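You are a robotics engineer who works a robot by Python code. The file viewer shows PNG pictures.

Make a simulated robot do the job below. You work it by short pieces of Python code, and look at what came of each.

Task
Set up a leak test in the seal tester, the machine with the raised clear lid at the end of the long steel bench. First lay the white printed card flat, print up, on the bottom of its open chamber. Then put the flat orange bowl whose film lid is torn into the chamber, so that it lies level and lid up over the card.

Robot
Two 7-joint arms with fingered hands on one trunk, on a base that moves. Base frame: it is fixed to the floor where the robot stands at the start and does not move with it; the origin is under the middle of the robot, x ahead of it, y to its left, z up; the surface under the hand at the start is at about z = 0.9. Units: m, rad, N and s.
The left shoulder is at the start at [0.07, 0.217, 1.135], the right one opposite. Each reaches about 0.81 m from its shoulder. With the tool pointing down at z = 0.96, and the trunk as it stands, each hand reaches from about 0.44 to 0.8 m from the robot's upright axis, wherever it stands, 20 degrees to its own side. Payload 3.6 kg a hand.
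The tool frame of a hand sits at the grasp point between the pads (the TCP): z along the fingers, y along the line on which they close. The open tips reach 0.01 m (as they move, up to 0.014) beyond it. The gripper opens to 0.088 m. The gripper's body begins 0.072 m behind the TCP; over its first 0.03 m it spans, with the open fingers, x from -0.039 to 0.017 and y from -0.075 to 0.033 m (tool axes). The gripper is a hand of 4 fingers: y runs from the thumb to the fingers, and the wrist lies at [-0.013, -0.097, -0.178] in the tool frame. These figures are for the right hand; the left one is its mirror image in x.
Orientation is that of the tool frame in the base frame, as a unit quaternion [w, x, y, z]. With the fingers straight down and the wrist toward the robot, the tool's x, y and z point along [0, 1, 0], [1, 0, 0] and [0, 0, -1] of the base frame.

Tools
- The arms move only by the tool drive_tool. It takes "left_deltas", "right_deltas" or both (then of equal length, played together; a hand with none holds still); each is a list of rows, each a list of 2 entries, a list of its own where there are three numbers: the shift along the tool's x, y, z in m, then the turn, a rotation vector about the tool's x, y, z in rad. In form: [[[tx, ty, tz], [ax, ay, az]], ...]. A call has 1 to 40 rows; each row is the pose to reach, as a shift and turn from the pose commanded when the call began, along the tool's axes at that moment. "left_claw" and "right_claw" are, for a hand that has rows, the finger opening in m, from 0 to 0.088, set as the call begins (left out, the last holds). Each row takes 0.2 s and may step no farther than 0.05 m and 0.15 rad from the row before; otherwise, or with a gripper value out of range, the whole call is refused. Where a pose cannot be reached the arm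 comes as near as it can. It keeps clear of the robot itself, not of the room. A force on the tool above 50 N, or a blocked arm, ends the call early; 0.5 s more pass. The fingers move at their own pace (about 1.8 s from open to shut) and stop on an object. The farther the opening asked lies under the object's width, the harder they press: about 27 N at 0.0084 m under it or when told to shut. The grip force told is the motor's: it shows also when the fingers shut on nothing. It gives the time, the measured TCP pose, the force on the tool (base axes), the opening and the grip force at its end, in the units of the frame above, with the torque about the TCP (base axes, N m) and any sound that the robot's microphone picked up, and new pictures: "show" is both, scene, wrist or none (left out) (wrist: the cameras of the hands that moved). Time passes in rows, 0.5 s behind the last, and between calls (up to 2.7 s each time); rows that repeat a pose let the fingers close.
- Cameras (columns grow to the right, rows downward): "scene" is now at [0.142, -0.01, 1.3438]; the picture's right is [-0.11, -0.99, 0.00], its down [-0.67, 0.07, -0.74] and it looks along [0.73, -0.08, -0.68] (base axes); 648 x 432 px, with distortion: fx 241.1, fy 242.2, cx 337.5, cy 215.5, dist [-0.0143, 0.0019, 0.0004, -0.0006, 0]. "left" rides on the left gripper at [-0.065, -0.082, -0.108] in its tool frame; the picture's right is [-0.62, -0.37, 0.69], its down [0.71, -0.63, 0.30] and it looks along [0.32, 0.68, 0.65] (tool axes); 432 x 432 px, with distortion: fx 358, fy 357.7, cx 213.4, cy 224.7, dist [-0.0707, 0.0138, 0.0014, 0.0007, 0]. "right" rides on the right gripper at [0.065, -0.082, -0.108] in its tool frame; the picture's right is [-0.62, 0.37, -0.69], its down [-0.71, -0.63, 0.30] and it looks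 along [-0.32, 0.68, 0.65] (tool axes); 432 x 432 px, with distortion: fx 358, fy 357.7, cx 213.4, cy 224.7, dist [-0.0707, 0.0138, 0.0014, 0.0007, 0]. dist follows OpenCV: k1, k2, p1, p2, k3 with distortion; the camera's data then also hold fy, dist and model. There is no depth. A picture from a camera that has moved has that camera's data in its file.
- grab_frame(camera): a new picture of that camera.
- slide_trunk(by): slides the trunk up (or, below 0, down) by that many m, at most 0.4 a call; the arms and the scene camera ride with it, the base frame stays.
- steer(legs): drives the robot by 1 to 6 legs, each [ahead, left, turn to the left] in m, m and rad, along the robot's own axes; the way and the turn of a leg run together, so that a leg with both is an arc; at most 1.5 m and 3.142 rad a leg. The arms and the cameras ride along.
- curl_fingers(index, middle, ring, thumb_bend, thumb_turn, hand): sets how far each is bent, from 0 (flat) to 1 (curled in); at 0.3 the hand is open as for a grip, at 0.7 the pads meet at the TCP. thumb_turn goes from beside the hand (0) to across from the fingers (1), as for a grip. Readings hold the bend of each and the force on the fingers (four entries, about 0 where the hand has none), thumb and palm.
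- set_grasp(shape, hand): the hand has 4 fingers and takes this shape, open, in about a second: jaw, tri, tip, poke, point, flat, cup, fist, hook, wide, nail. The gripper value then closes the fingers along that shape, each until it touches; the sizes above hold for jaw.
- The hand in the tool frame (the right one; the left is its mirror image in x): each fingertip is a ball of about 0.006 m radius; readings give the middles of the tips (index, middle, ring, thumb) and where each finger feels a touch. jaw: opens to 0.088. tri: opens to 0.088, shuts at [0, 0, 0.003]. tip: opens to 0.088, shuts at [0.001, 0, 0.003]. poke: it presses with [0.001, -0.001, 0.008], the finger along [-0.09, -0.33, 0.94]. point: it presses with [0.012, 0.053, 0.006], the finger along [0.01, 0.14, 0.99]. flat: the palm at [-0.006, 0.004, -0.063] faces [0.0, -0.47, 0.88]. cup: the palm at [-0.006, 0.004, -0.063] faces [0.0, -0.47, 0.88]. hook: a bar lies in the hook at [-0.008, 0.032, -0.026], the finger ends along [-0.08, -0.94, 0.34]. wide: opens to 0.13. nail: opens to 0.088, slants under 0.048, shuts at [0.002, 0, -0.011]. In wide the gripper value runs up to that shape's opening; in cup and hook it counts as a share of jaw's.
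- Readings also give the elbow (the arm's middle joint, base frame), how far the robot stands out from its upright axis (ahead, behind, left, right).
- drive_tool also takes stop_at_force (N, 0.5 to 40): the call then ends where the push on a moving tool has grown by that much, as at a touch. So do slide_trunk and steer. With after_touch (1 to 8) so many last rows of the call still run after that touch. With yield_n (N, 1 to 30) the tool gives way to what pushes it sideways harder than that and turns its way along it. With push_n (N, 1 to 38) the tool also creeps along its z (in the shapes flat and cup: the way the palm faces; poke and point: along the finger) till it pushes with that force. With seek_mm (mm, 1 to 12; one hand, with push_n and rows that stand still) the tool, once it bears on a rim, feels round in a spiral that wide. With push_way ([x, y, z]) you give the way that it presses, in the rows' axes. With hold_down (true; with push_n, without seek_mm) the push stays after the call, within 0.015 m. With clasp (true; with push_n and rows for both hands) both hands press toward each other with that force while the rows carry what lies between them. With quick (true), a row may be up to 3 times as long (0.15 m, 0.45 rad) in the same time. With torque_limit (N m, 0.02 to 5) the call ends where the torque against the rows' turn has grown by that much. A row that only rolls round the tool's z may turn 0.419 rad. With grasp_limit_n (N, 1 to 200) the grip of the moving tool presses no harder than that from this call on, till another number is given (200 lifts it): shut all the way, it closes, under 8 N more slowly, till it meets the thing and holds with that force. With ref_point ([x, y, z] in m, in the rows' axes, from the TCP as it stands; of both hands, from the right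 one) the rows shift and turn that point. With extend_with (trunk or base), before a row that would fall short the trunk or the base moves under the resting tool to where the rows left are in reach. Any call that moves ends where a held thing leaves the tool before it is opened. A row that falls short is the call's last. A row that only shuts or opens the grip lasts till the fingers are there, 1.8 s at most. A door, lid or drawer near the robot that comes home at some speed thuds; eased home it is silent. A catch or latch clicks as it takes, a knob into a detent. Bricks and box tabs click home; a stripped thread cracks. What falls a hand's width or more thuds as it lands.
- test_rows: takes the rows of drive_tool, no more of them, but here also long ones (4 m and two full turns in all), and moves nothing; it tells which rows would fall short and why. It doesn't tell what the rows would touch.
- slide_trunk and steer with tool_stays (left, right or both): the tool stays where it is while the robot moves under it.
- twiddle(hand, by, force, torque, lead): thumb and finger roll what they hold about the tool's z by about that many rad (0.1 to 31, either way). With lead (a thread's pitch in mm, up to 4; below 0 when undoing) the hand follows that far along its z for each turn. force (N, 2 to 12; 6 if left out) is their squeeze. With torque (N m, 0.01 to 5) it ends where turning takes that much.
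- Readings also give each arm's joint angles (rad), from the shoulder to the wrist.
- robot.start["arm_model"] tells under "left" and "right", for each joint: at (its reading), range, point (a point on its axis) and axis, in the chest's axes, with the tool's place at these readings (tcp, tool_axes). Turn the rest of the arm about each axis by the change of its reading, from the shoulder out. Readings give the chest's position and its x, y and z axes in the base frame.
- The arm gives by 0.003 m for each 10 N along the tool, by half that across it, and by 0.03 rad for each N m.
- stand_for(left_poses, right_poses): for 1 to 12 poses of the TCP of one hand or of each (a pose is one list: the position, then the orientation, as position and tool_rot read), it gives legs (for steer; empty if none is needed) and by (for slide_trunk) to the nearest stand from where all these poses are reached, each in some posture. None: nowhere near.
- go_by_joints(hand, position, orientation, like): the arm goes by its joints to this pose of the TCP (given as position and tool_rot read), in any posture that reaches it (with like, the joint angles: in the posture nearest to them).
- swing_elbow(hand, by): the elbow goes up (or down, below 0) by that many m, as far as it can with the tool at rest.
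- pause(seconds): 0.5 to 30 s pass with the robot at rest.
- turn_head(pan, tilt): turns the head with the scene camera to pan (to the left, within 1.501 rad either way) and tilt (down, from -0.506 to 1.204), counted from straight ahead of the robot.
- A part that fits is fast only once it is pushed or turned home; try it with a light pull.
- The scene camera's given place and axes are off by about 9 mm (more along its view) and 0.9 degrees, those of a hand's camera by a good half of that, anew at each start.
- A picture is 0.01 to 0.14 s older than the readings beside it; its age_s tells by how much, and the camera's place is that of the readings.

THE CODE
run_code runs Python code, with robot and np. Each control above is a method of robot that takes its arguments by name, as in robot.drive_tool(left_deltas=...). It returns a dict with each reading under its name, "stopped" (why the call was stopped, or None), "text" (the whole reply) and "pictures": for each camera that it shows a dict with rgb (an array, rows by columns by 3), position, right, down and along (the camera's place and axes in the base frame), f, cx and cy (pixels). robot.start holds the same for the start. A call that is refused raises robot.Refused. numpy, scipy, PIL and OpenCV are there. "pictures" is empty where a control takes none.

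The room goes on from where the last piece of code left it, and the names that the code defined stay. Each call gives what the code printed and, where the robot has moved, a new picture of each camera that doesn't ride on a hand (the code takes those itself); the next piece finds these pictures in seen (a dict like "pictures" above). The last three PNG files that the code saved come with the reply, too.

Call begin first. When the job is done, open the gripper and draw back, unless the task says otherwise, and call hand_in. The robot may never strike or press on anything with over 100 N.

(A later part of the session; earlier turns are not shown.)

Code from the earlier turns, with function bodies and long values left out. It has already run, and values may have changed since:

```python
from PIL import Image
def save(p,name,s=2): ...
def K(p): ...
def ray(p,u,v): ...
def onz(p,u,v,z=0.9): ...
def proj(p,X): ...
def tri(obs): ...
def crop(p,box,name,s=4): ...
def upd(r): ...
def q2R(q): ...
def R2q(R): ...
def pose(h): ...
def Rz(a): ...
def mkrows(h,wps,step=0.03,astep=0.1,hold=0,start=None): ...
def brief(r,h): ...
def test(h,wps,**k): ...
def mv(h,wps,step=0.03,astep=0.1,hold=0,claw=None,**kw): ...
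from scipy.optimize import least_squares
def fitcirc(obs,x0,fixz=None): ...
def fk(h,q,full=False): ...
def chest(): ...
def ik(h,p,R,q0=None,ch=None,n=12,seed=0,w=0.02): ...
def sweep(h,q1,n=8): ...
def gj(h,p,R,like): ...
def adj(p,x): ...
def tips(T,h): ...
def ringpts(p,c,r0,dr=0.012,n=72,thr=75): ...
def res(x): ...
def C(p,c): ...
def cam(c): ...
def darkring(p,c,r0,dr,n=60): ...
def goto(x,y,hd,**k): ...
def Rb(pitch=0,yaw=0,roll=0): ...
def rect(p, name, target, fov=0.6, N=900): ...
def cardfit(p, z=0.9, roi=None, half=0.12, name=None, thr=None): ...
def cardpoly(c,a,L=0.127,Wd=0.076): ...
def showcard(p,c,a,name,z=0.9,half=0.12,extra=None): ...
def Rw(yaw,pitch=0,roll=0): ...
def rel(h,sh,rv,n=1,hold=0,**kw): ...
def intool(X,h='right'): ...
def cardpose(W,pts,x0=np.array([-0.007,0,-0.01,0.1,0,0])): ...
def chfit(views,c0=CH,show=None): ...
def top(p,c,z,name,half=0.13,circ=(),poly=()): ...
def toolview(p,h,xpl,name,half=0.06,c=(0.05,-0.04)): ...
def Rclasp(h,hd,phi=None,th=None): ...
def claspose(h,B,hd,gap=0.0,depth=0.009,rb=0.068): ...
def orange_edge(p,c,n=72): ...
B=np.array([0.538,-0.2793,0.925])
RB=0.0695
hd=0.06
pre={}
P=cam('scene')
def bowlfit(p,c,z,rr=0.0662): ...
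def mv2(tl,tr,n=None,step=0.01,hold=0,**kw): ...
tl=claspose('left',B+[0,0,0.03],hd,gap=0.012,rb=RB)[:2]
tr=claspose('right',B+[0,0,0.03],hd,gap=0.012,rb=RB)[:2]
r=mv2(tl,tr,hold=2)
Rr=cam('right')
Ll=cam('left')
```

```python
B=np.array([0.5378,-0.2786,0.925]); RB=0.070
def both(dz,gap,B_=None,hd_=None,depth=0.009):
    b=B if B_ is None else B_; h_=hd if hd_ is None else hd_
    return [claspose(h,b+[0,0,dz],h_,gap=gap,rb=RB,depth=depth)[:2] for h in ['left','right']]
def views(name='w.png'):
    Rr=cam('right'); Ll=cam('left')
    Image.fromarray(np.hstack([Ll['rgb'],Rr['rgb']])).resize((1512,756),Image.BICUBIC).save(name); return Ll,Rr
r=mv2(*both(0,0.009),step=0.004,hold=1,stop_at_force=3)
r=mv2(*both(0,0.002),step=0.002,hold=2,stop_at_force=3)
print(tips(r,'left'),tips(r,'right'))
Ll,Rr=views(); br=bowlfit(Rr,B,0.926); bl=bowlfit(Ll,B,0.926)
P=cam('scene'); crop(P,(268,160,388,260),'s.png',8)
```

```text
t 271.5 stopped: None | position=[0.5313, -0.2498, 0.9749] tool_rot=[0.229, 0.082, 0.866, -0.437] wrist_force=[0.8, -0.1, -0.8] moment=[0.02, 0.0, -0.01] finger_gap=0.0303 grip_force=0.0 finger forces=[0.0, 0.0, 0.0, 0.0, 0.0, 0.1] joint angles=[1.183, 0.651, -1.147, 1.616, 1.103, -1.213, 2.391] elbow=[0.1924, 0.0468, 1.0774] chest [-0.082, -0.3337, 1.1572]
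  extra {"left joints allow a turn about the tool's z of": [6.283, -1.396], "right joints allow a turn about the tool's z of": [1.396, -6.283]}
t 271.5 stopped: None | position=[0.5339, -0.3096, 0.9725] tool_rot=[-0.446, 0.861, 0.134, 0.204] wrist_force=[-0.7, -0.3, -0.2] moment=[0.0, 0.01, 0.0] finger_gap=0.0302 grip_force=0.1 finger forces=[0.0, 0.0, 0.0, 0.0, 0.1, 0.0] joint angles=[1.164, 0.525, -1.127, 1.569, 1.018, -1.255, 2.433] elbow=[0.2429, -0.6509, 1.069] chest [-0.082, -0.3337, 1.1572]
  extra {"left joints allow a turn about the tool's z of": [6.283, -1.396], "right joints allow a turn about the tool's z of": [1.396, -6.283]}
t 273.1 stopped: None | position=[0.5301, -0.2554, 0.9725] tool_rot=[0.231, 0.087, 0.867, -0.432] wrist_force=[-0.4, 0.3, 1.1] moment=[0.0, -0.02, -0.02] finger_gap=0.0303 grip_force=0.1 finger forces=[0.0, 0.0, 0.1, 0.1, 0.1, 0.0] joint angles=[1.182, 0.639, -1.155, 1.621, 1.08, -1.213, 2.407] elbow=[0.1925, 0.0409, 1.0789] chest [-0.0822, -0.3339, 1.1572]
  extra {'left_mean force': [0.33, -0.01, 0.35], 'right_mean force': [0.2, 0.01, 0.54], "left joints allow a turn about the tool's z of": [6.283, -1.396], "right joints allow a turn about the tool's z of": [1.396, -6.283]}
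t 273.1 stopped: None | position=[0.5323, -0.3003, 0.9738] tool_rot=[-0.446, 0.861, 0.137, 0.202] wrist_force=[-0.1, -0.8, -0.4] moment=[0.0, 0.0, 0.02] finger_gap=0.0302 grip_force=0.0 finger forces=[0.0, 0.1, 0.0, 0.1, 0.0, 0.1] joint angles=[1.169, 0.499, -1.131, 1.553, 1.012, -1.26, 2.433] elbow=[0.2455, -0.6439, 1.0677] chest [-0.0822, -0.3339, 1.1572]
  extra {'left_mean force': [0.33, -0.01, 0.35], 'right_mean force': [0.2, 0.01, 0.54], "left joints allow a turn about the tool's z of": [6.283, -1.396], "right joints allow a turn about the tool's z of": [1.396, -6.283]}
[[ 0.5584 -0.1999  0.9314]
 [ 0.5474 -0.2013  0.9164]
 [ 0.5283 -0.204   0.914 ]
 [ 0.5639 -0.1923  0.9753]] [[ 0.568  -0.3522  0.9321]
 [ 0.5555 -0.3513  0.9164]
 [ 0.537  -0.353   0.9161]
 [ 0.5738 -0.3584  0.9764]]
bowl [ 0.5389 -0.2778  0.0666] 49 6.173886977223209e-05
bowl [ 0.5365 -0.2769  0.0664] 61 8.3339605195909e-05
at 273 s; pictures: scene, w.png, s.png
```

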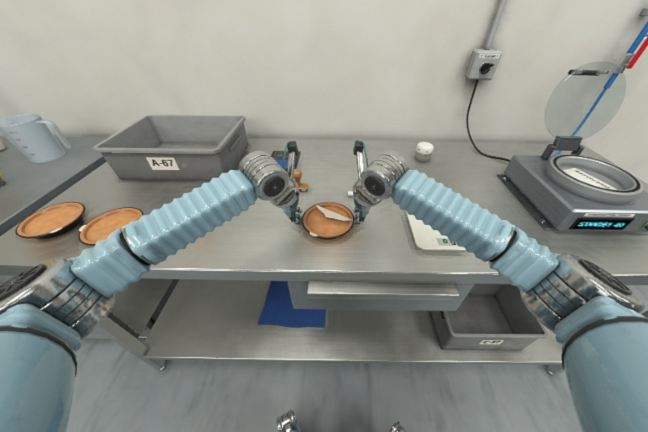

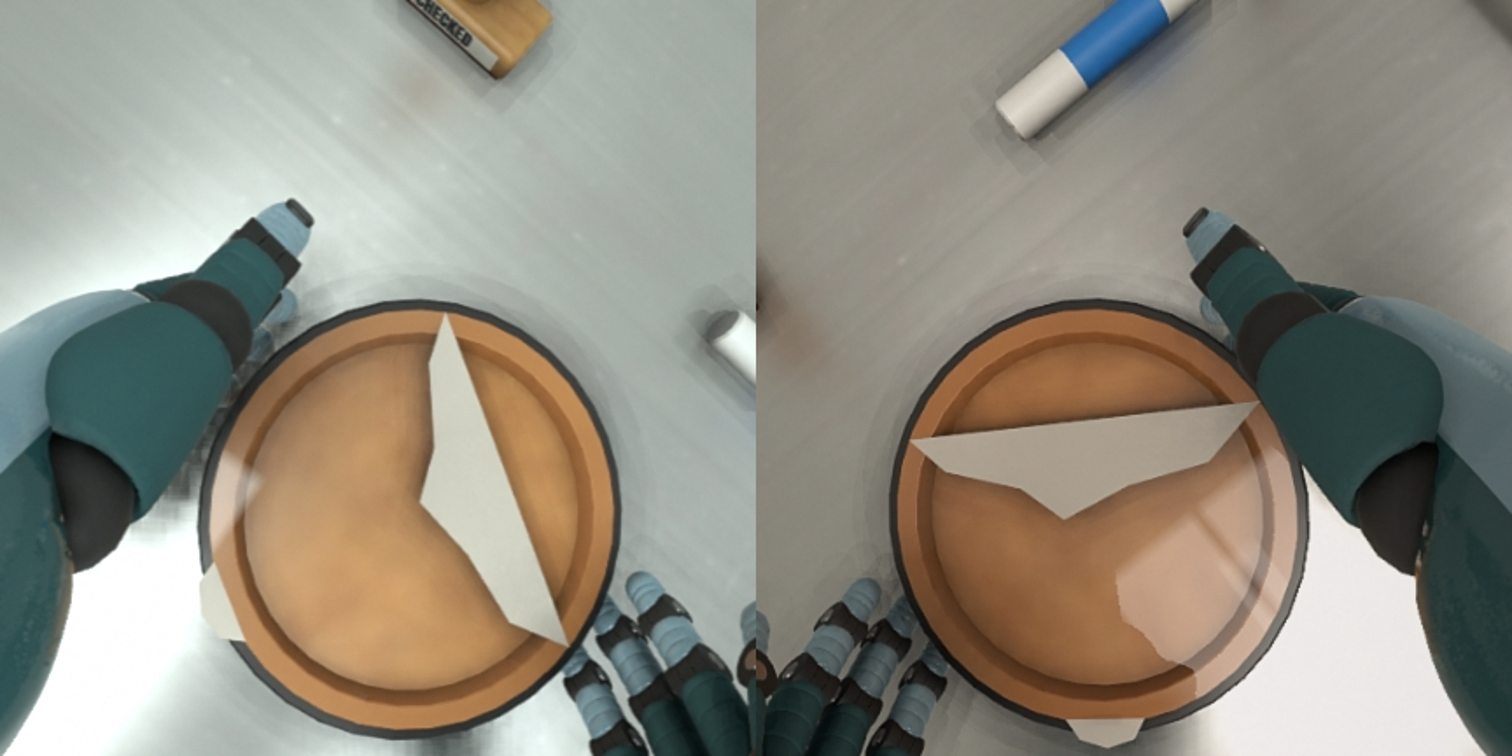

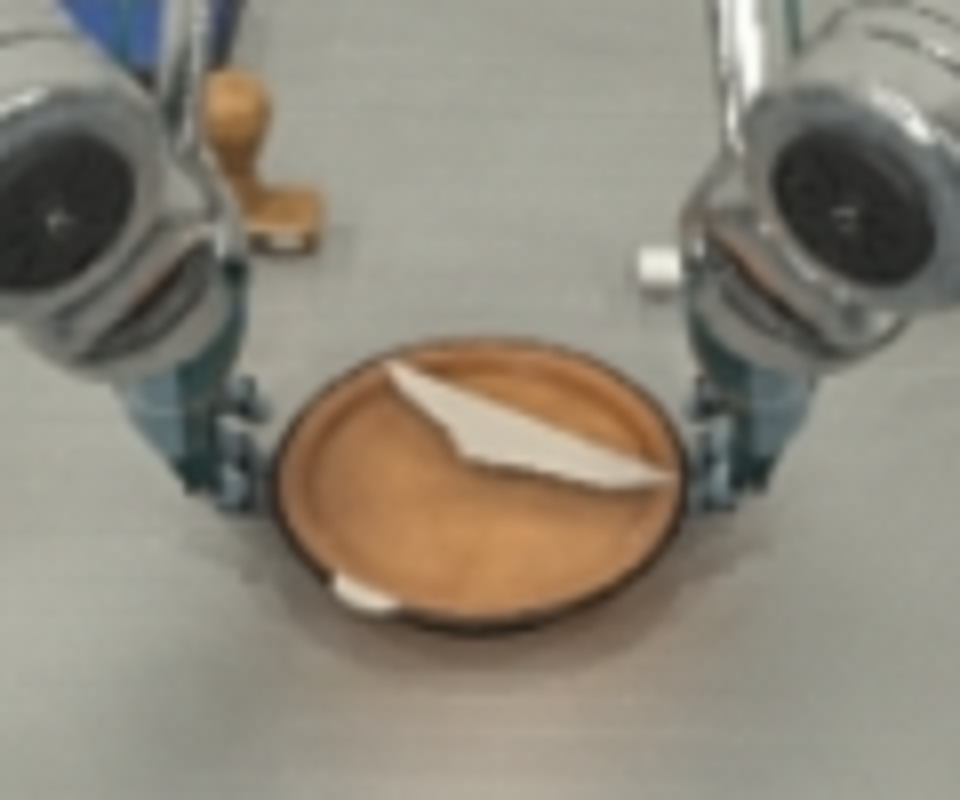

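```python
def clasp(shift=(0,0,0),n=1,hold=0,f=6,centre=None,**kw):
    rows={}
    for h in ['left','right']:
        p0,R0=pose(h); sh=R0.inv().apply(np.array(shift,float))
        rows[h]=[[(sh*i/n).tolist(),[0,0,0]] for i in range(1,n+1)]; rows[h]+=[rows[h][-1]]*hold
    r=upd(robot.drive_tool(left_deltas=rows['left'],right_deltas=rows['right'],clasp=True,push_n=f,ref_point=[float(x) for x in REF],**kw))
    brief(r,'left'); brief(r,'right'); return r
REF=intool(B); print(REF)
r=clasp(hold=9)
print(r['text'])
def touches(r):
    for h in ['left','right']:
        p,R=pose(h)
        print(h,[None if t is None else np.round(p+R.apply(t),4).tolist() for t in (r.get(h+'_touch') or [])])
touches(r)
Ll,Rr=views(); br=bowlfit(Rr,B,0.926); bl=bowlfit(Ll,B,0.926)
```

```text
[-0.0169  0.0248  0.0445]
t 275.6 stopped: None | position=[0.5316, -0.2627, 0.9729] tool_rot=[0.231, 0.083, 0.869, -0.43] wrist_force=[0.6, 3.4, -1.2] moment=[0.16, 0.0, 0.04] finger_gap=0.0306 grip_force=2.3 finger forces=[0.5, 3.6, 0.5, 0.0, 0.1, 0.0] joint angles=[1.189, 0.613, -1.159, 1.606, 1.07, -1.227, 2.416] elbow=[0.1978, 0.0384, 1.0781] chest [-0.0818, -0.3338, 1.1572]
  extra {'left_mean force': [-0.16, 3.84, -0.62], 'left_touch': [[-0.0057, 0.0759, -0.0102], [0.007, 0.0765, -0.0151], [0.0243, 0.0667, -0.0217], None], 'right_mean force': [0.26, -4.12, -0.69], 'right_touch': [None, [-0.0075, 0.0719, -0.0114], [-0.0251, 0.0647, -0.0176], None], "left joints allow a turn about the tool's z of": [6.283, -1.396], "right joints allow a turn about the tool's z of": [1.396, -6.283]}
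t 275.6 stopped: None | position=[0.5333, -0.2925, 0.972] tool_rot=[-0.443, 0.863, 0.135, 0.202] wrist_force=[0.5, -2.6, -0.5] moment=[-0.13, 0.01, -0.05] finger_gap=0.0302 grip_force=1.3 finger forces=[0.1, 1.7, 2.3, 0.1, 0.0, 0.1] joint angles=[1.175, 0.476, -1.138, 1.541, 0.998, -1.269, 2.447] elbow=[0.2473, -0.6384, 1.0698] chest [-0.0818, -0.3338, 1.1572]
  extra {'left_mean force': [-0.16, 3.84, -0.62], 'left_touch': [[-0.0057, 0.0759, -0.0102], [0.007, 0.0765, -0.0151], [0.0243, 0.0667, -0.0217], None], 'right_mean force': [0.26, -4.12, -0.69], 'right_touch': [None, [-0.0075, 0.0719, -0.0114], [-0.0251, 0.0647, -0.0176], None], "left joints allow a turn about the tool's z of": [6.283, -1.396], "right joints allow a turn about the tool's z of": [1.396, -6.283]}
time: 275.6
left_position: [0.5316, -0.2627, 0.9729]
left_tool_rot: [0.231, 0.083, 0.869, -0.43]
left_wrist_force: [0.6, 3.4, -1.2]
left_mean force: [-0.16, 3.84, -0.62]
left_moment: [0.16, 0.0, 0.04]
left_finger_gap: 0.0306
left_grip_force: 2.3
left_shape: fingers
left_bend: [0.08, 0.06, 0.0, 0.71, 0.06]
left_finger forces: [0.5, 3.6, 0.5, 0.0, 0.1, 0.0]
left_fingertips: [[-0.0082, 0.0741, -0.0132], [0.0092, 0.0834, -0.0117], [0.0248, 0.081, -0.0178], [-0.0344, 0.0467, -0.0402]]
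left_touch: [[-0.0057, 0.0759, -0.0102], [0.007, 0.0765, -0.0151], [0.0243, 0.0667, -0.0217], -]
left_joint angles: [1.189, 0.613, -1.159, 1.606, 1.07, -1.227, 2.416]
left_elbow: [0.1978, 0.0384, 1.0781]
right_position: [0.5333, -0.2925, 0.972]
right_tool_rot: [-0.443, 0.863, 0.135, 0.202]
right_wrist_force: [0.5, -2.6, -0.5]
right_mean force: [0.26, -4.12, -0.69]
right_moment: [-0.13, 0.01, -0.05]
right_finger_gap: 0.0302
right_grip_force: 1.3
right_shape: fingers
right_bend: [0.08, 0.09, 0.1, 0.72, 0.06]
right_finger forces: [0.1, 1.7, 2.3, 0.1, 0.0, 0.1]
right_fingertips: [[0.009, 0.0739, -0.013], [-0.0094, 0.0793, -0.0069], [-0.0242, 0.0727, -0.0108], [0.0345, 0.0482, -0.0398]]
right_touch: [-, [-0.0075, 0.0719, -0.0114], [-0.0251, 0.0647, -0.0176], -]
right_joint angles: [1.175, 0.476, -1.138, 1.541, 0.998, -1.269, 2.447]
right_elbow: [0.2473, -0.6384, 1.0698]
left joints allow a turn about the tool's z of: [6.283, -1.396]
right joints allow a turn about the tool's z of: [1.396, -6.283]
trunk travel left (down, up): [-0.647, 0.293]
robot x, y, heading: [-0.0819, -0.3334, 0.056]
stands out: [0.664, 0.321, 0.431, 0.396]
chest position: [-0.0818, -0.3338, 1.1572]
chest axes: [[0.9985, 0.0548, -0.0003], [-0.0548, 0.9985, 0.0], [0.0003, 0.0, 1.0]]
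head pan, tilt: [0.002, 0.752]
left [[0.5593, -0.2076, 0.9271], [0.5467, -0.2041, 0.9233], [0.5259, -0.2059, 0.9255], None]
right [None, [0.5537, -0.3433, 0.9234], [0.5338, -0.3452, 0.9236], None]
bowl [ 0.5399 -0.276   0.0667] 53 0.00010397542980845886
bowl [ 0.5365 -0.279   0.0663] 59 0.00014560444374966952
at 276 s; pictures: scene, w.png
```

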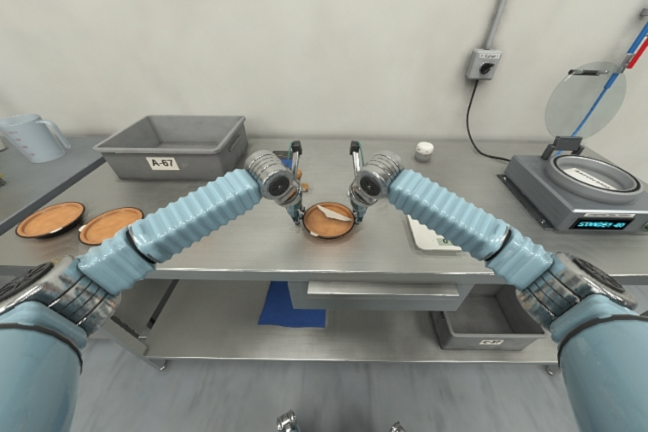

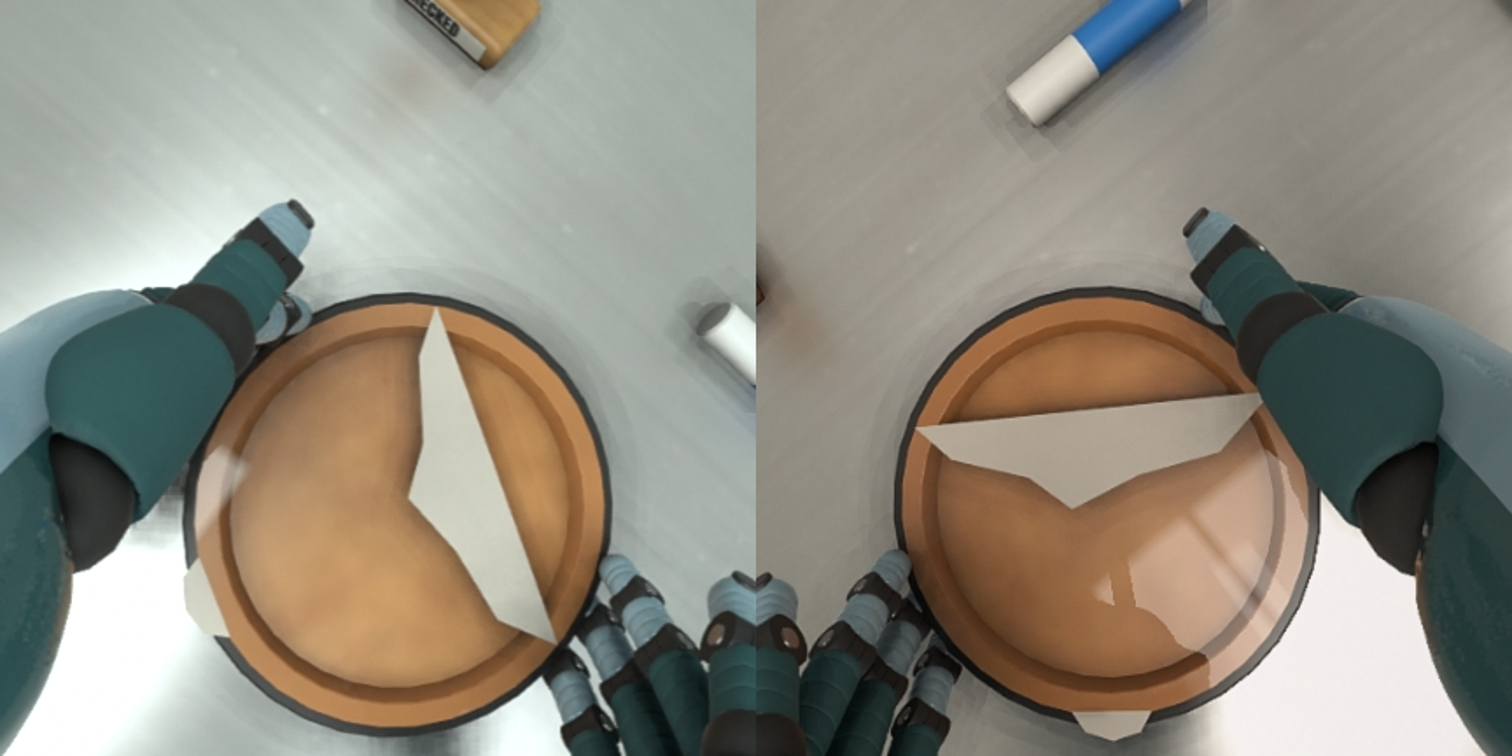

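```python
def st(r):
    for h in ['left','right']: print(h,r[h+'_position'],'bend',r[h+'_bend'],'ff',r[h+'_finger forces'],'grip',r[h+'_grip_force'],'F',r.get(h+'_mean force',r[h+'_wrist_force']))
    print(r['stopped'],{k:v for k,v in r.items() if k not in robot.start and 'joints allow' not in k and 'touch' not in k and 'mean force' not in k})
r=upd(robot.pause(seconds=2)); st(r); touches(r)
r=clasp(hold=9); st(r); touches(r); print(r['left_fingertips'])
```

```text
left [0.5315, -0.2628, 0.9728] bend [0.07, 0.07, 0.0, 0.7, 0.01] ff [0.1, 3.9, 0.0, 0.0, 0.0, 0.1] grip 2.2 F [0.02, 4.37, -0.8]
right [0.5337, -0.2926, 0.9722] bend [0.07, 0.09, 0.1, 0.72, 0.06] ff [0.0, 2.0, 2.5, 0.0, 0.1, 0.0] grip 2.2 F [-0.35, -3.93, -1.15]
None {}
left [None, [0.5411, -0.2066, 0.9239], None, None]
right [None, [0.5556, -0.3441, 0.9247], [0.534, -0.3476, 0.9253], None]
t 280.6 stopped: None | position=[0.5314, -0.2636, 0.9722] tool_rot=[0.229, 0.083, 0.87, -0.428] wrist_force=[-0.5, 6.2, -0.2] moment=[0.2, 0.06, 0.06] finger_gap=0.0298 grip_force=3.4 finger forces=[0.2, 5.5, 0.0, 0.0, 0.0, 0.1] joint angles=[1.189, 0.607, -1.161, 1.602, 1.063, -1.229, 2.421] elbow=[0.1974, 0.034, 1.0782] chest [-0.0817, -0.3339, 1.1572]
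  extra {'left_mean force': [0.02, 5.43, -0.77], 'left_touch': [None, [0.0113, 0.0741, -0.0162], None, None], 'right_mean force': [-0.12, -5.49, -0.87], 'right_touch': [[0.0065, 0.0726, -0.0071], [-0.0076, 0.0718, -0.0134], [-0.0258, 0.0642, -0.0192], None], "left joints allow a turn about the tool's z of": [6.283, -1.396], "right joints allow a turn about the tool's z of": [1.396, -6.283]}
t 280.6 stopped: None | position=[0.5336, -0.2912, 0.9719] tool_rot=[-0.441, 0.864, 0.135, 0.2] wrist_force=[-0.5, -6.5, -1.8] moment=[-0.23, -0.06, -0.07] finger_gap=0.0302 grip_force=3.0 finger forces=[1.4, 2.2, 2.4, 0.0, 0.0, 0.0] joint angles=[1.176, 0.469, -1.136, 1.534, 0.998, -1.274, 2.445] elbow=[0.2492, -0.6345, 1.0689] chest [-0.0817, -0.3339, 1.1572]
  extra {'left_mean force': [0.02, 5.43, -0.77], 'left_touch': [None, [0.0113, 0.0741, -0.0162], None, None], 'right_mean force': [-0.12, -5.49, -0.87], 'right_touch': [[0.0065, 0.0726, -0.0071], [-0.0076, 0.0718, -0.0134], [-0.0258, 0.0642, -0.0192], None], "left joints allow a turn about the tool's z of": [6.283, -1.396], "right joints allow a turn about the tool's z of": [1.396, -6.283]}
left [0.5314, -0.2636, 0.9722] bend [0.06, 0.06, 0.0, 0.7, 0.0] ff [0.2, 5.5, 0.0, 0.0, 0.0, 0.1] grip 3.4 F [0.02, 5.43, -0.77]
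right [0.5336, -0.2912, 0.9719] bend [0.08, 0.09, 0.1, 0.72, 0.06] ff [1.4, 2.2, 2.4, 0.0, 0.0, 0.0] grip 3.0 F [-0.12, -5.49, -0.87]
None {}
left [None, [0.5414, -0.2056, 0.9231], None, None]
right [[0.5675, -0.3383, 0.9272], [0.5533, -0.3438, 0.9246], [0.5328, -0.3452, 0.9246], None]
[[-0.0088, 0.0751, -0.0127], [0.0117, 0.0823, -0.0103], [0.0281, 0.0825, -0.021], [-0.0346, 0.0479, -0.04]]
at 281 s; pictures: scene
```

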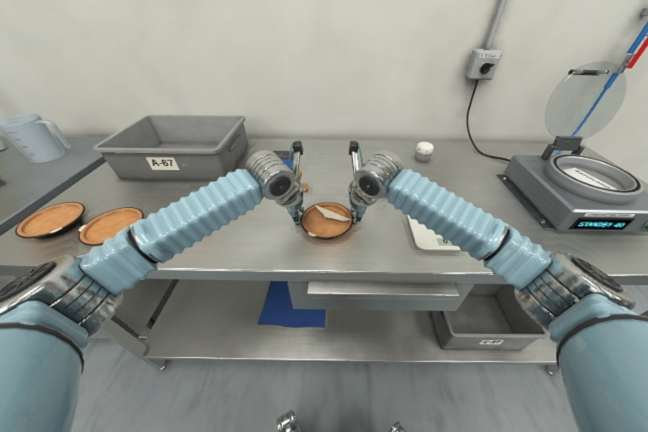

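```python
l=Rz(hd).apply([0,1,0])
pl,Rl=pose('left'); pr,Rr_=pose('right')
r=mv2((pl+0.016*l,Rl),(pr-0.016*l,Rr_),step=0.003,hold=1,grasp_limit_n=27)
for h in ['left','right']: r=upd(robot.curl_fingers(index=0.06,middle=0.14,ring=0.15,hand=h))
for h in ['left','right']: r=upd(robot.curl_fingers(index=0.02,middle=0.095,ring=0.105,hand=h))
r=upd(robot.pause(seconds=1.5)); st(r)
for h in ['left','right']: print(r[h+'_fingertips'])
Ll,Rr=views(); br=bowlfit(Rr,B,0.926); bl=bowlfit(Ll,B,0.926)
```

```text
t 282.1 stopped: None | position=[0.5287, -0.2524, 0.9738] tool_rot=[0.23, 0.087, 0.867, -0.434] wrist_force=[0.7, 0.2, 0.0] moment=[0.02, 0.03, -0.01] finger_gap=0.0299 grip_force=0.0 finger forces=[0.0, 0.0, 0.0, 0.0, 0.0, 0.0] joint angles=[1.175, 0.646, -1.143, 1.623, 1.086, -1.216, 2.393] elbow=[0.1903, 0.0434, 1.0758] chest [-0.0823, -0.3339, 1.1572]
  extra {"left joints allow a turn about the tool's z of": [6.283, -1.396], "right joints allow a turn about the tool's z of": [1.396, -6.283]}
t 282.1 stopped: None | position=[0.5325, -0.3039, 0.9731] tool_rot=[-0.447, 0.861, 0.137, 0.2] wrist_force=[-0.3, 0.0, -0.4] moment=[-0.02, 0.01, 0.03] finger_gap=0.0303 grip_force=0.0 finger forces=[0.1, 0.1, 0.0, 0.1, 0.0, 0.1] joint angles=[1.162, 0.506, -1.121, 1.559, 1.016, -1.264, 2.423] elbow=[0.2447, -0.6464, 1.0718] chest [-0.0823, -0.3339, 1.1572]
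  extra {"left joints allow a turn about the tool's z of": [6.283, -1.396], "right joints allow a turn about the tool's z of": [1.396, -6.283]}
left [0.529, -0.2516, 0.9725] bend [0.01, 0.09, 0.1, 0.71, 0.06] ff [0.0, 0.0, 0.1, 0.0, 0.0, 0.0] grip 0.1 F [-0.01, -0.15, 0.1]
right [0.5335, -0.3028, 0.9723] bend [0.0, 0.09, 0.1, 0.72, 0.06] ff [0.1, 0.0, 0.1, 0.1, 0.0, 0.1] grip 0.0 F [-0.1, -0.02, 0.15]
None {}
[[-0.0102, 0.0798, -0.0189], [0.0097, 0.0791, -0.0076], [0.0259, 0.072, -0.0106], [-0.0336, 0.0477, -0.0394]]
[[0.0092, 0.0809, -0.0197], [-0.009, 0.0788, -0.0066], [-0.0255, 0.0717, -0.0102], [0.0345, 0.0482, -0.0398]]
bowl [ 0.5368 -0.2745  0.0667] 47 8.296461574465452e-05
bowl [ 0.5328 -0.274   0.0659] 37 0.00010735805114092667
at 288 s; pictures: scene, w.png
```

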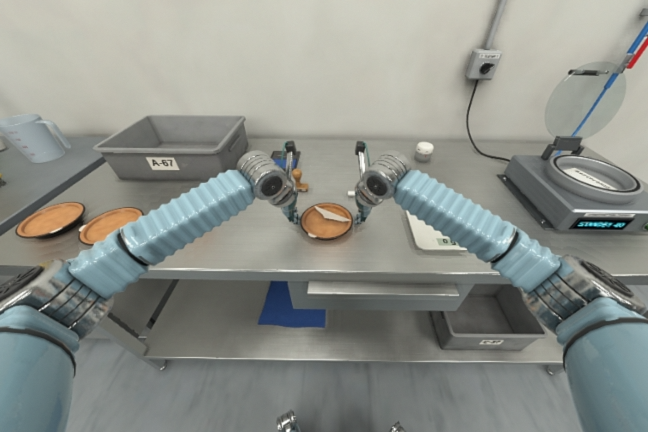

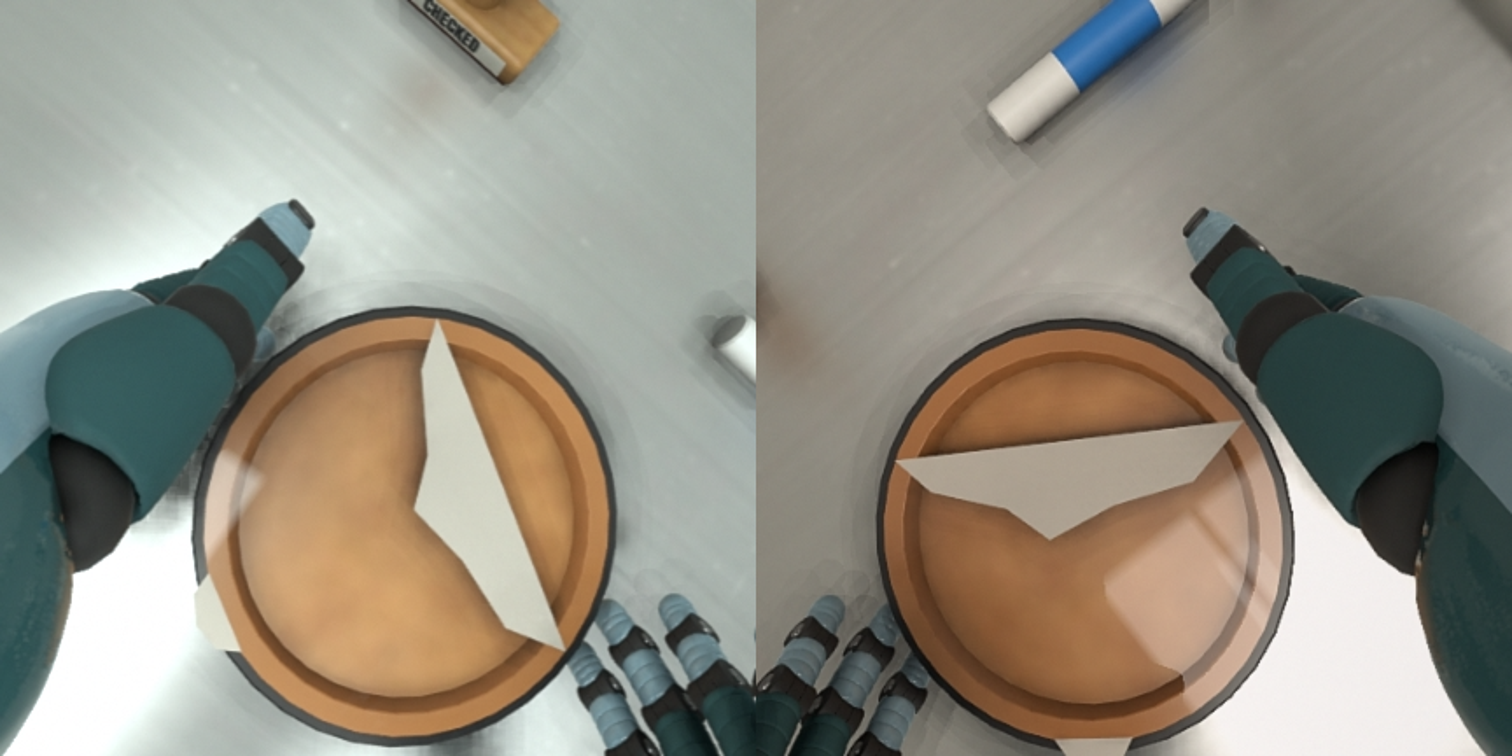

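```python
B=np.array([0.5355,-0.2743,0.925]); RB=0.0695
r=mv2(*both(0.02,0.022),step=0.005,hold=1)
for h in ['left','right']: r=upd(robot.curl_fingers(index=0.42,hand=h))
r=upd(robot.pause(seconds=1.0)); st(r); print(tips(r,'left'),tips(r,'right'))
r=mv2(*both(0,0.010),step=0.004,hold=1,stop_at_force=3)
r=mv2(*both(0,0.002),step=0.002,hold=2,stop_at_force=3)
print(tips(r,'left'),tips(r,'right'))
REF=intool(B)
r=clasp(hold=14); st(r); touches(r)
Ll,Rr=views(); br=bowlfit(Rr,B,0.926); bl=bowlfit(Ll,B,0.926)
```

```text
t 290.0 stopped: None | position=[0.5283, -0.2324, 0.9944] tool_rot=[0.226, 0.084, 0.868, -0.434] wrist_force=[-0.4, -0.1, -0.7] moment=[0.02, -0.01, 0.0] finger_gap=0.0302 grip_force=0.0 finger forces=[0.1, 0.0, 0.0, 0.0, 0.1, 0.0] joint angles=[1.196, 0.686, -1.107, 1.635, 1.138, -1.258, 2.356] elbow=[0.1865, 0.0515, 1.0849] chest [-0.082, -0.3339, 1.1572]
  extra {"left joints allow a turn about the tool's z of": [6.283, -1.396], "right joints allow a turn about the tool's z of": [1.222, -6.283]}
t 290.0 stopped: None | position=[0.5313, -0.32, 0.994] tool_rot=[-0.446, 0.862, 0.133, 0.202] wrist_force=[0.2, 0.0, -0.7] moment=[0.0, 0.01, 0.0] finger_gap=0.0307 grip_force=0.0 finger forces=[0.0, 0.0, 0.0, 0.0, 0.1, 0.0] joint angles=[1.18, 0.546, -1.087, 1.595, 1.047, -1.306, 2.416] elbow=[0.2419, -0.6567, 1.0735] chest [-0.082, -0.3339, 1.1572]
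  extra {"left joints allow a turn about the tool's z of": [6.283, -1.396], "right joints allow a turn about the tool's z of": [1.222, -6.283]}
left [0.5282, -0.2325, 0.9942] bend [0.42, 0.09, 0.1, 0.34, 0.16] ff [0.0, 0.2, 0.0, 0.2, 0.0, 0.0] grip 0.0 F [0.11, 0.04, 0.17]
right [0.5313, -0.3199, 0.9939] bend [0.42, 0.09, 0.1, 0.72, 0.17] ff [0.1, 0.0, 0.1, 0.1, 0.0, 0.0] grip 0.1 F [0.23, -0.02, -0.07]
None {}
[[ 0.5464 -0.212   0.9679]
 [ 0.5443 -0.1788  0.937 ]
 [ 0.5266 -0.1816  0.9362]
 [ 0.5615 -0.1707  0.9965]] [[ 0.5514 -0.3383  0.9684]
 [ 0.5541 -0.3704  0.9368]
 [ 0.5358 -0.3702  0.9361]
 [ 0.5724 -0.3783  0.9963]]
t 295.5 stopped: None | position=[0.5265, -0.2438, 0.9746] tool_rot=[0.231, 0.085, 0.867, -0.433] wrist_force=[-0.4, -0.2, 0.4] moment=[-0.04, -0.02, 0.0] finger_gap=0.038 grip_force=0.1 finger forces=[0.1, 0.1, 0.0, 0.0, 0.0, 0.1] joint angles=[1.161, 0.667, -1.127, 1.639, 1.089, -1.222, 2.382] elbow=[0.1881, 0.0494, 1.0783] chest [-0.0821, -0.3339, 1.1572]
  extra {"left joints allow a turn about the tool's z of": [6.283, -1.396], "right joints allow a turn about the tool's z of": [1.396, -6.283]}
t 295.5 stopped: None | position=[0.5312, -0.3043, 0.9737] tool_rot=[-0.447, 0.861, 0.137, 0.202] wrist_force=[0.3, -0.2, -0.8] moment=[0.02, 0.03, 0.0] finger_gap=0.0376 grip_force=0.1 finger forces=[0.1, 0.0, 0.0, 0.1, 0.1, 0.0] joint angles=[1.152, 0.51, -1.11, 1.571, 1.002, -1.269, 2.428] elbow=[0.2428, -0.6459, 1.0648] chest [-0.0821, -0.3339, 1.1572]
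  extra {"left joints allow a turn about the tool's z of": [6.283, -1.396], "right joints allow a turn about the tool's z of": [1.396, -6.283]}
t 297.4 stopped: None | position=[0.5309, -0.252, 0.9721] tool_rot=[0.225, 0.085, 0.868, -0.434] wrist_force=[-0.2, 0.4, -0.2] moment=[-0.01, 0.01, -0.01] finger_gap=0.038 grip_force=0.1 finger forces=[0.0, 0.0, 0.0, 0.0, 0.0, 0.0] joint angles=[1.166, 0.635, -1.131, 1.616, 1.084, -1.229, 2.389] elbow=[0.193, 0.0407, 1.0759] chest [-0.082, -0.3338, 1.1572]
  extra {'left_mean force': [0.29, 0.16, -0.05], 'right_mean force': [-0.16, 0.3, 0.12], "left joints allow a turn about the tool's z of": [6.283, -1.396], "right joints allow a turn about the tool's z of": [1.396, -6.283]}
t 297.4 stopped: None | position=[0.5306, -0.2965, 0.9738] tool_rot=[-0.446, 0.861, 0.138, 0.202] wrist_force=[0.9, -0.2, 0.4] moment=[0.0, 0.01, 0.0] finger_gap=0.0376 grip_force=0.0 finger forces=[0.0, 0.0, 0.0, 0.1, 0.0, 0.0] joint angles=[1.154, 0.492, -1.114, 1.564, 0.995, -1.272, 2.436] elbow=[0.2438, -0.6414, 1.065] chest [-0.082, -0.3338, 1.1572]
  extra {'left_mean force': [0.29, 0.16, -0.05], 'right_mean force': [-0.16, 0.3, 0.12], "left joints allow a turn about the tool's z of": [6.283, -1.396], "right joints allow a turn about the tool's z of": [1.396, -6.283]}
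[[ 0.5491 -0.2316  0.9458]
 [ 0.547  -0.1983  0.915 ]
 [ 0.5293 -0.201   0.9141]
 [ 0.5643 -0.1903  0.9744]] [[ 0.551  -0.3147  0.9484]
 [ 0.5541 -0.3469  0.9169]
 [ 0.5358 -0.3468  0.916 ]
 [ 0.5722 -0.3545  0.9764]]
t 300.9 stopped: None | position=[0.5317, -0.2618, 0.9718] tool_rot=[0.227, 0.083, 0.87, -0.43] wrist_force=[-0.8, 5.5, -0.7] moment=[0.24, 0.0, 0.01] finger_gap=0.038 grip_force=3.1 finger forces=[0.1, 1.3, 5.3, 0.0, 0.0, 0.0] joint angles=[1.171, 0.611, -1.138, 1.606, 1.065, -1.241, 2.409] elbow=[0.1962, 0.0368, 1.0726] chest [-0.0827, -0.3339, 1.1579]
  extra {'left_mean force': [-0.12, 4.23, -1.11], 'left_touch': [None, [0.0104, 0.0731, -0.016], [0.0245, 0.0659, -0.0198], None], 'right_mean force': [0.08, -4.2, -0.79], 'right_touch': [None, [-0.0067, 0.0723, -0.0139], [-0.0238, 0.0651, -0.0194], None], "left joints allow a turn about the tool's z of": [6.283, -1.396], "right joints allow a turn about the tool's z of": [1.222, -6.283]}
t 300.9 stopped: None | position=[0.5317, -0.2907, 0.9719] tool_rot=[-0.441, 0.864, 0.136, 0.203] wrist_force=[0.4, -5.4, -1.2] moment=[-0.24, 0.0, -0.04] finger_gap=0.0376 grip_force=3.1 finger forces=[0.1, 1.4, 4.7, 0.1, 0.0, 0.0] joint angles=[1.161, 0.464, -1.121, 1.546, 0.977, -1.283, 2.45] elbow=[0.2473, -0.6348, 1.0668] chest [-0.0827, -0.3339, 1.1579]
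  extra {'left_mean force': [-0.12, 4.23, -1.11], 'left_touch': [None, [0.0104, 0.0731, -0.016], [0.0245, 0.0659, -0.0198], None], 'right_mean force': [0.08, -4.2, -0.79], 'right_touch': [None, [-0.0067, 0.0723, -0.0139], [-0.0238, 0.0651, -0.0194], None], "left joints allow a turn about the tool's z of": [6.283, -1.396], "right joints allow a turn about the tool's z of": [1.222, -6.283]}
left [0.5317, -0.2618, 0.9718] bend [0.42, 0.08, 0.07, 0.71, 0.06] ff [0.1, 1.3, 5.3, 0.0, 0.0, 0.0] grip 3.1 F [-0.12, 4.23, -1.11]
right [0.5317, -0.2907, 0.9719] bend [0.42, 0.09, 0.1, 0.72, 0.17] ff [0.1, 1.4, 4.7, 0.1, 0.0, 0.0] grip 3.1 F [0.08, -4.2, -0.79]
None {}
left [None, [0.5422, -0.2047, 0.9235], [0.526, -0.2069, 0.924], None]
right [None, [0.5525, -0.344, 0.925], [0.5332, -0.3453, 0.925], None]
bowl [ 0.5369 -0.274   0.0671] 28 6.83865728442895e-05
bowl [ 0.5351 -0.2745  0.0669] 45 0.0001185075960247195
at 301 s; pictures: scene, w.png
```

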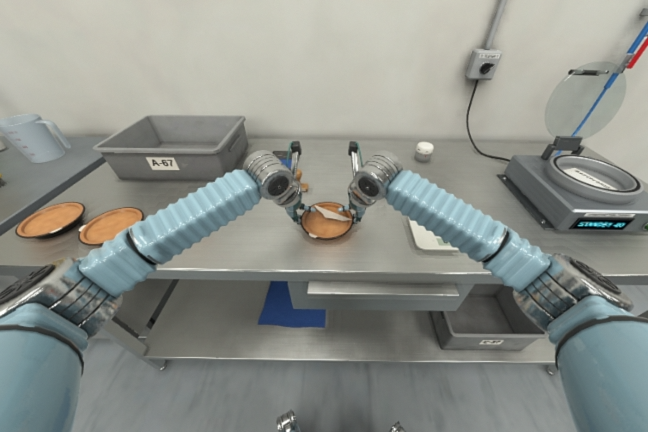

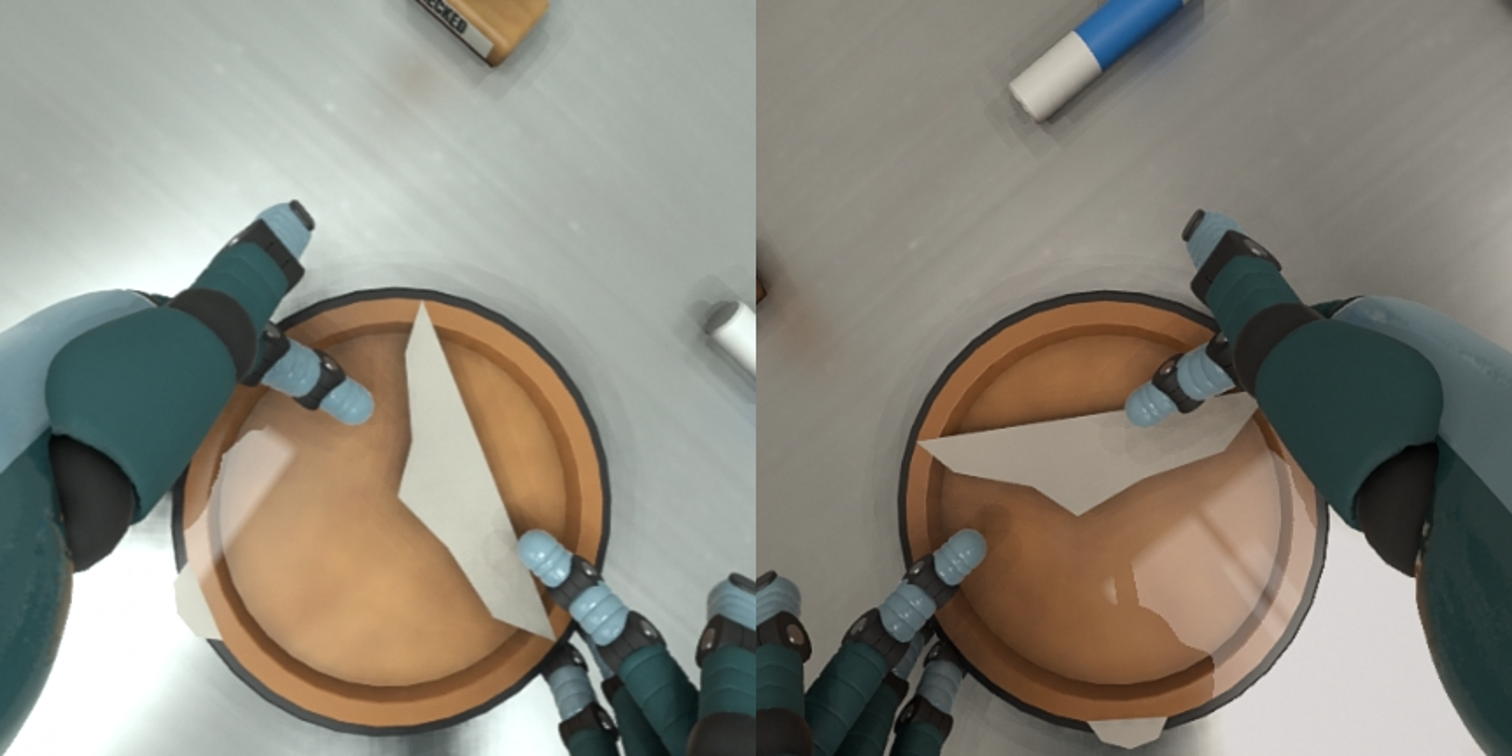

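```python
def bowlpose(views_,c0):
    # 3D circle fit of the orange rim from both wrist cameras
    obs=[(p,orange_edge(p,c0)) for p in views_]
    out=[]
    for p,pts in obs:
        rays=[ray(p,u/2,v/2) for u,v in pts]
        def f(x):
            n=np.array([x[3],x[4],1.]);n/=np.linalg.norm(n)
            return [np.linalg.norm(o+d_*((x[:3]-o)@n)/(d_@n)-x[:3])-0.0667 for o,d_ in rays]
        o=least_squares(f,np.r_[c0,0,0],loss='cauchy',f_scale=0.0003,x_scale=[.001,.001,.001,.02,.02]); out.append(o.x); print('  bowl pose',o.x,len(pts),np.median(np.abs(o.fun)))
    return out
bowlpose([Ll,Rr],[0.536,-0.274,0.926]); L0,R0b=Ll,Rr
r=clasp((0,0,0.015),n=6,hold=4,f=7); st(r); touches(r)
Ll,Rr=views(); bowlpose([Ll,Rr],[0.536,-0.274,0.941])
P=cam('scene'); crop(P,(268,150,388,250),'s.png',8)
```

```text
bowl pose [ 0.5344 -0.274   0.9266 -0.023   0.0066] 46 6.417694790396972e-05
  bowl pose [ 0.537  -0.2742  0.9273  0.0032  0.0065] 30 6.25809716715206e-05
t 303.4 stopped: None | position=[0.5303, -0.2603, 0.986] tool_rot=[0.227, 0.081, 0.87, -0.429] wrist_force=[-0.6, 7.8, -0.4] moment=[0.25, 0.0, 0.01] finger_gap=0.038 grip_force=3.0 finger forces=[0.0, 1.3, 5.7, 0.0, 0.0, 0.0] joint angles=[1.192, 0.607, -1.122, 1.609, 1.079, -1.272, 2.409] elbow=[0.1979, 0.035, 1.0792] chest [-0.083, -0.334, 1.158]
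  extra {'left_mean force': [-0.47, 6.62, -1.22], 'left_touch': [None, [0.009, 0.0695, -0.0159], [0.0252, 0.0633, -0.0199], None], 'right_mean force': [0.22, -6.94, -1.02], 'right_touch': [None, [-0.0062, 0.072, -0.0153], [-0.0242, 0.0655, -0.0199], None], "left joints allow a turn about the tool's z of": [6.283, -1.396], "right joints allow a turn about the tool's z of": [1.222, -6.283]}
t 303.4 stopped: None | position=[0.5312, -0.2891, 0.9875] tool_rot=[-0.441, 0.864, 0.135, 0.202] wrist_force=[0.5, -6.3, -1.6] moment=[-0.24, -0.02, 0.01] finger_gap=0.0376 grip_force=3.8 finger forces=[0.0, 1.2, 5.6, 0.1, 0.0, 0.0] joint angles=[1.182, 0.461, -1.105, 1.548, 0.991, -1.314, 2.449] elbow=[0.2501, -0.6316, 1.0734] chest [-0.083, -0.334, 1.158]
  extra {'left_mean force': [-0.47, 6.62, -1.22], 'left_touch': [None, [0.009, 0.0695, -0.0159], [0.0252, 0.0633, -0.0199], None], 'right_mean force': [0.22, -6.94, -1.02], 'right_touch': [None, [-0.0062, 0.072, -0.0153], [-0.0242, 0.0655, -0.0199], None], "left joints allow a turn about the tool's z of": [6.283, -1.396], "right joints allow a turn about the tool's z of": [1.222, -6.283]}
left [0.5303, -0.2603, 0.986] bend [0.42, 0.1, 0.09, 0.34, 0.16] ff [0.0, 1.3, 5.7, 0.0, 0.0, 0.0] grip 3.0 F [-0.47, 6.62, -1.22]
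right [0.5312, -0.2891, 0.9875] bend [0.42, 0.09, 0.09, 0.72, 0.13] ff [0.0, 1.2, 5.6, 0.1, 0.0, 0.0] grip 3.8 F [0.22, -6.94, -1.02]
None {}
left [None, [0.5405, -0.2053, 0.9408], [0.5228, -0.2069, 0.9398], None]
right [None, [0.5518, -0.3433, 0.9418], [0.5322, -0.3443, 0.9404], None]
  bowl pose [ 0.5337 -0.2744  0.942  -0.0639  0.0018] 50 5.710100477538532e-05
  bowl pose [ 0.5363 -0.2759  0.9419 -0.073  -0.0081] 32 6.572345379024513e-05
at 304 s; pictures: scene, w.png, s.png
```

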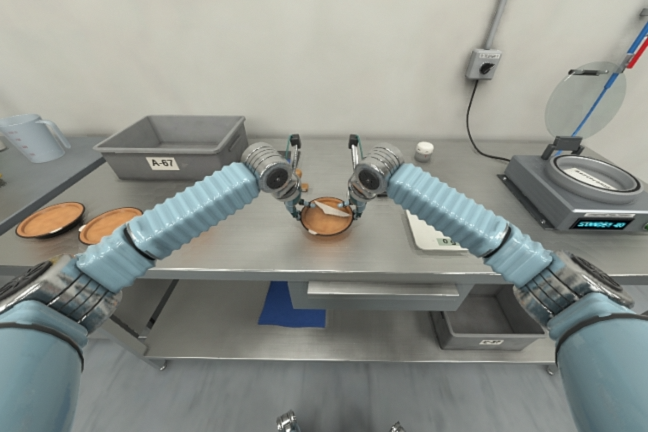

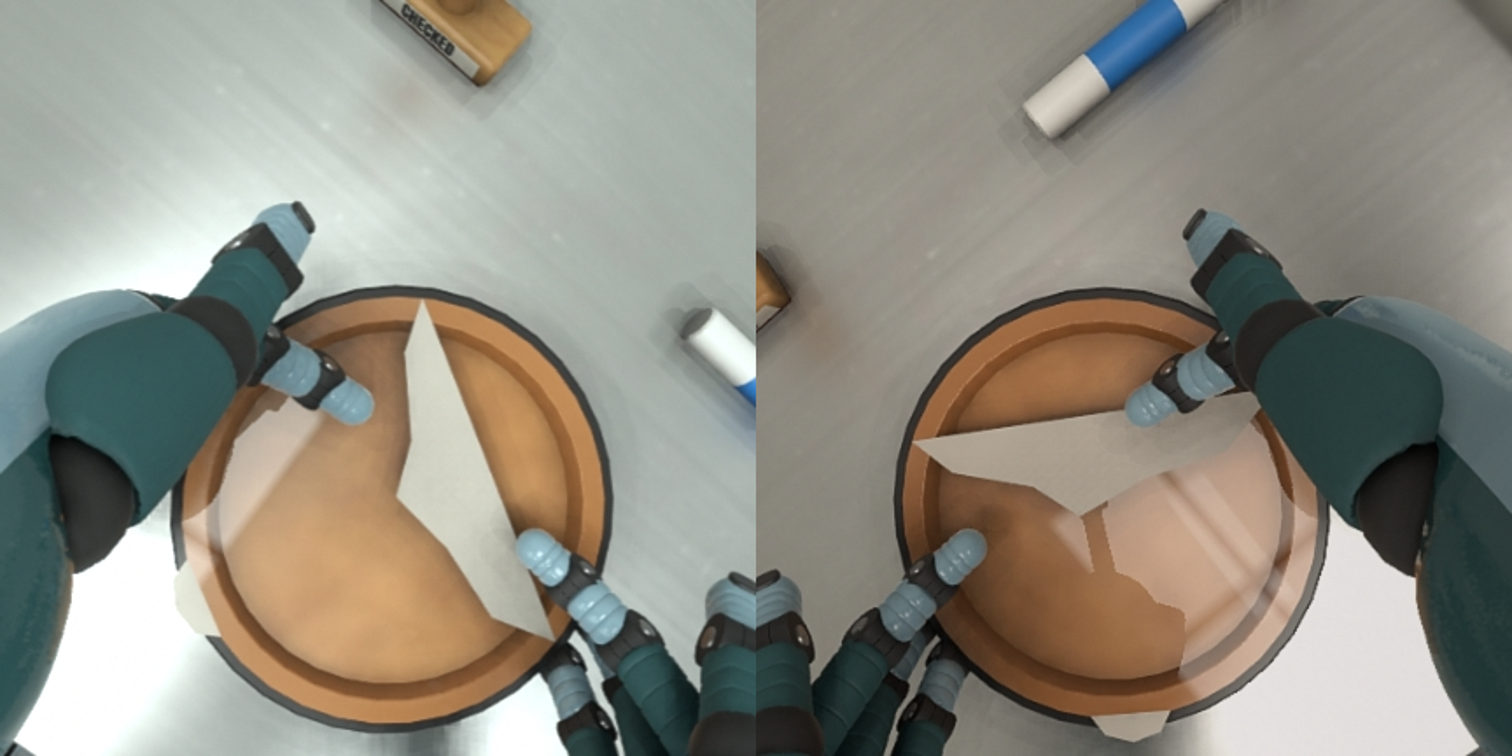

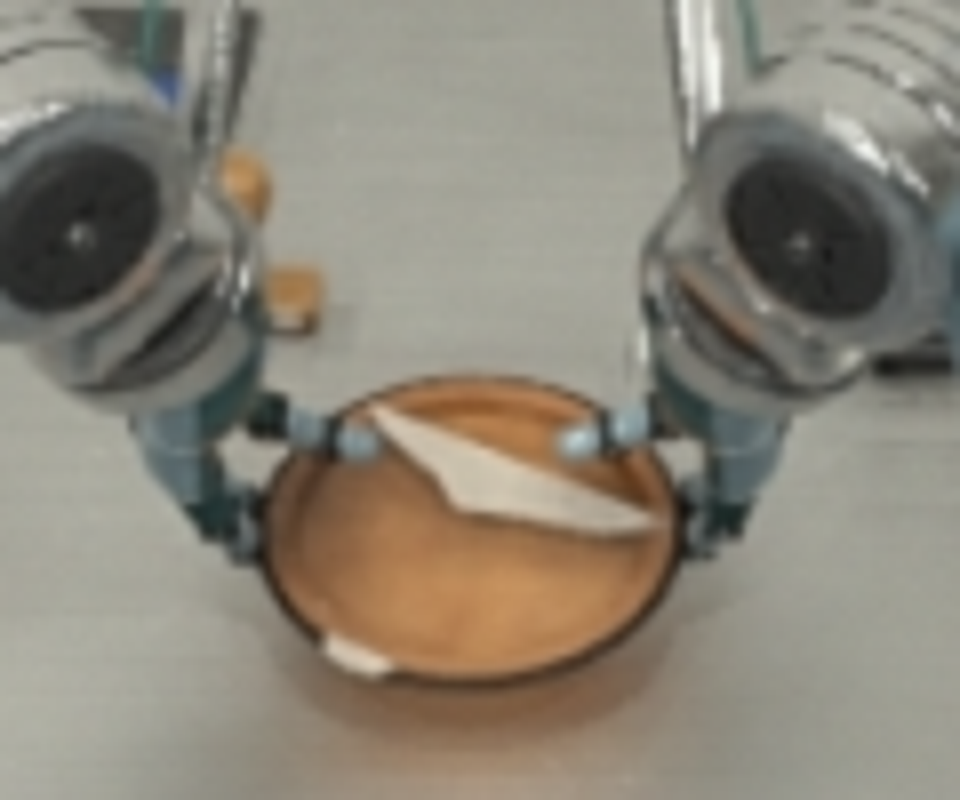

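```python
r=upd(robot.pause(seconds=5)); st(r); touches(r)
Ll,Rr=views(); bowlpose([Ll,Rr],[0.536,-0.274,0.941])
r=upd(robot.pause(seconds=8)); st(r); touches(r)
Ll,Rr=views(); bowlpose([Ll,Rr],[0.536,-0.274,0.941])
```

```text
left [0.5303, -0.2605, 0.986] bend [0.42, 0.1, 0.09, 0.34, 0.16] ff [0.1, 1.4, 5.4, 0.0, 0.0, 0.0] grip 3.0 F [-0.28, 6.47, -1.26]
right [0.5313, -0.2886, 0.9875] bend [0.42, 0.09, 0.09, 0.72, 0.13] ff [0.0, 0.8, 5.7, 0.0, 0.0, 0.0] grip 3.0 F [0.4, -6.39, -1.17]
None {}
left [None, [0.5399, -0.2039, 0.9399], [0.5226, -0.2068, 0.9394], None]
right [None, [0.552, -0.3423, 0.9411], [0.5322, -0.3451, 0.9409], None]
  bowl pose [ 0.5335 -0.2737  0.9419 -0.0755  0.0075] 49 6.252649459868864e-05
  bowl pose [ 0.5363 -0.2753  0.9417 -0.0709 -0.0066] 32 7.815691399264135e-05
left [0.5303, -0.2605, 0.9859] bend [0.42, 0.1, 0.09, 0.34, 0.15] ff [0.0, 2.2, 4.6, 0.0, 0.0, 0.0] grip 3.4 F [-0.38, 6.17, -1.22]
right [0.5313, -0.2886, 0.9875] bend [0.42, 0.1, 0.1, 0.72, 0.17] ff [0.0, 1.5, 4.9, 0.0, 0.0, 0.1] grip 3.3 F [0.41, -6.34, -1.08]
None {}
left [None, [0.5394, -0.2038, 0.9389], [0.5221, -0.206, 0.9392], None]
right [None, [0.5518, -0.3411, 0.942], [0.5311, -0.3436, 0.9399], None]
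  bowl pose [ 0.5331 -0.2733  0.9421 -0.0943  0.0072] 47 9.289063807971232e-05
  bowl pose [ 0.5355 -0.2747  0.9425 -0.1053  0.0052] 41 7.765308864302045e-05
at 317 s; pictures: scene, w.png
```

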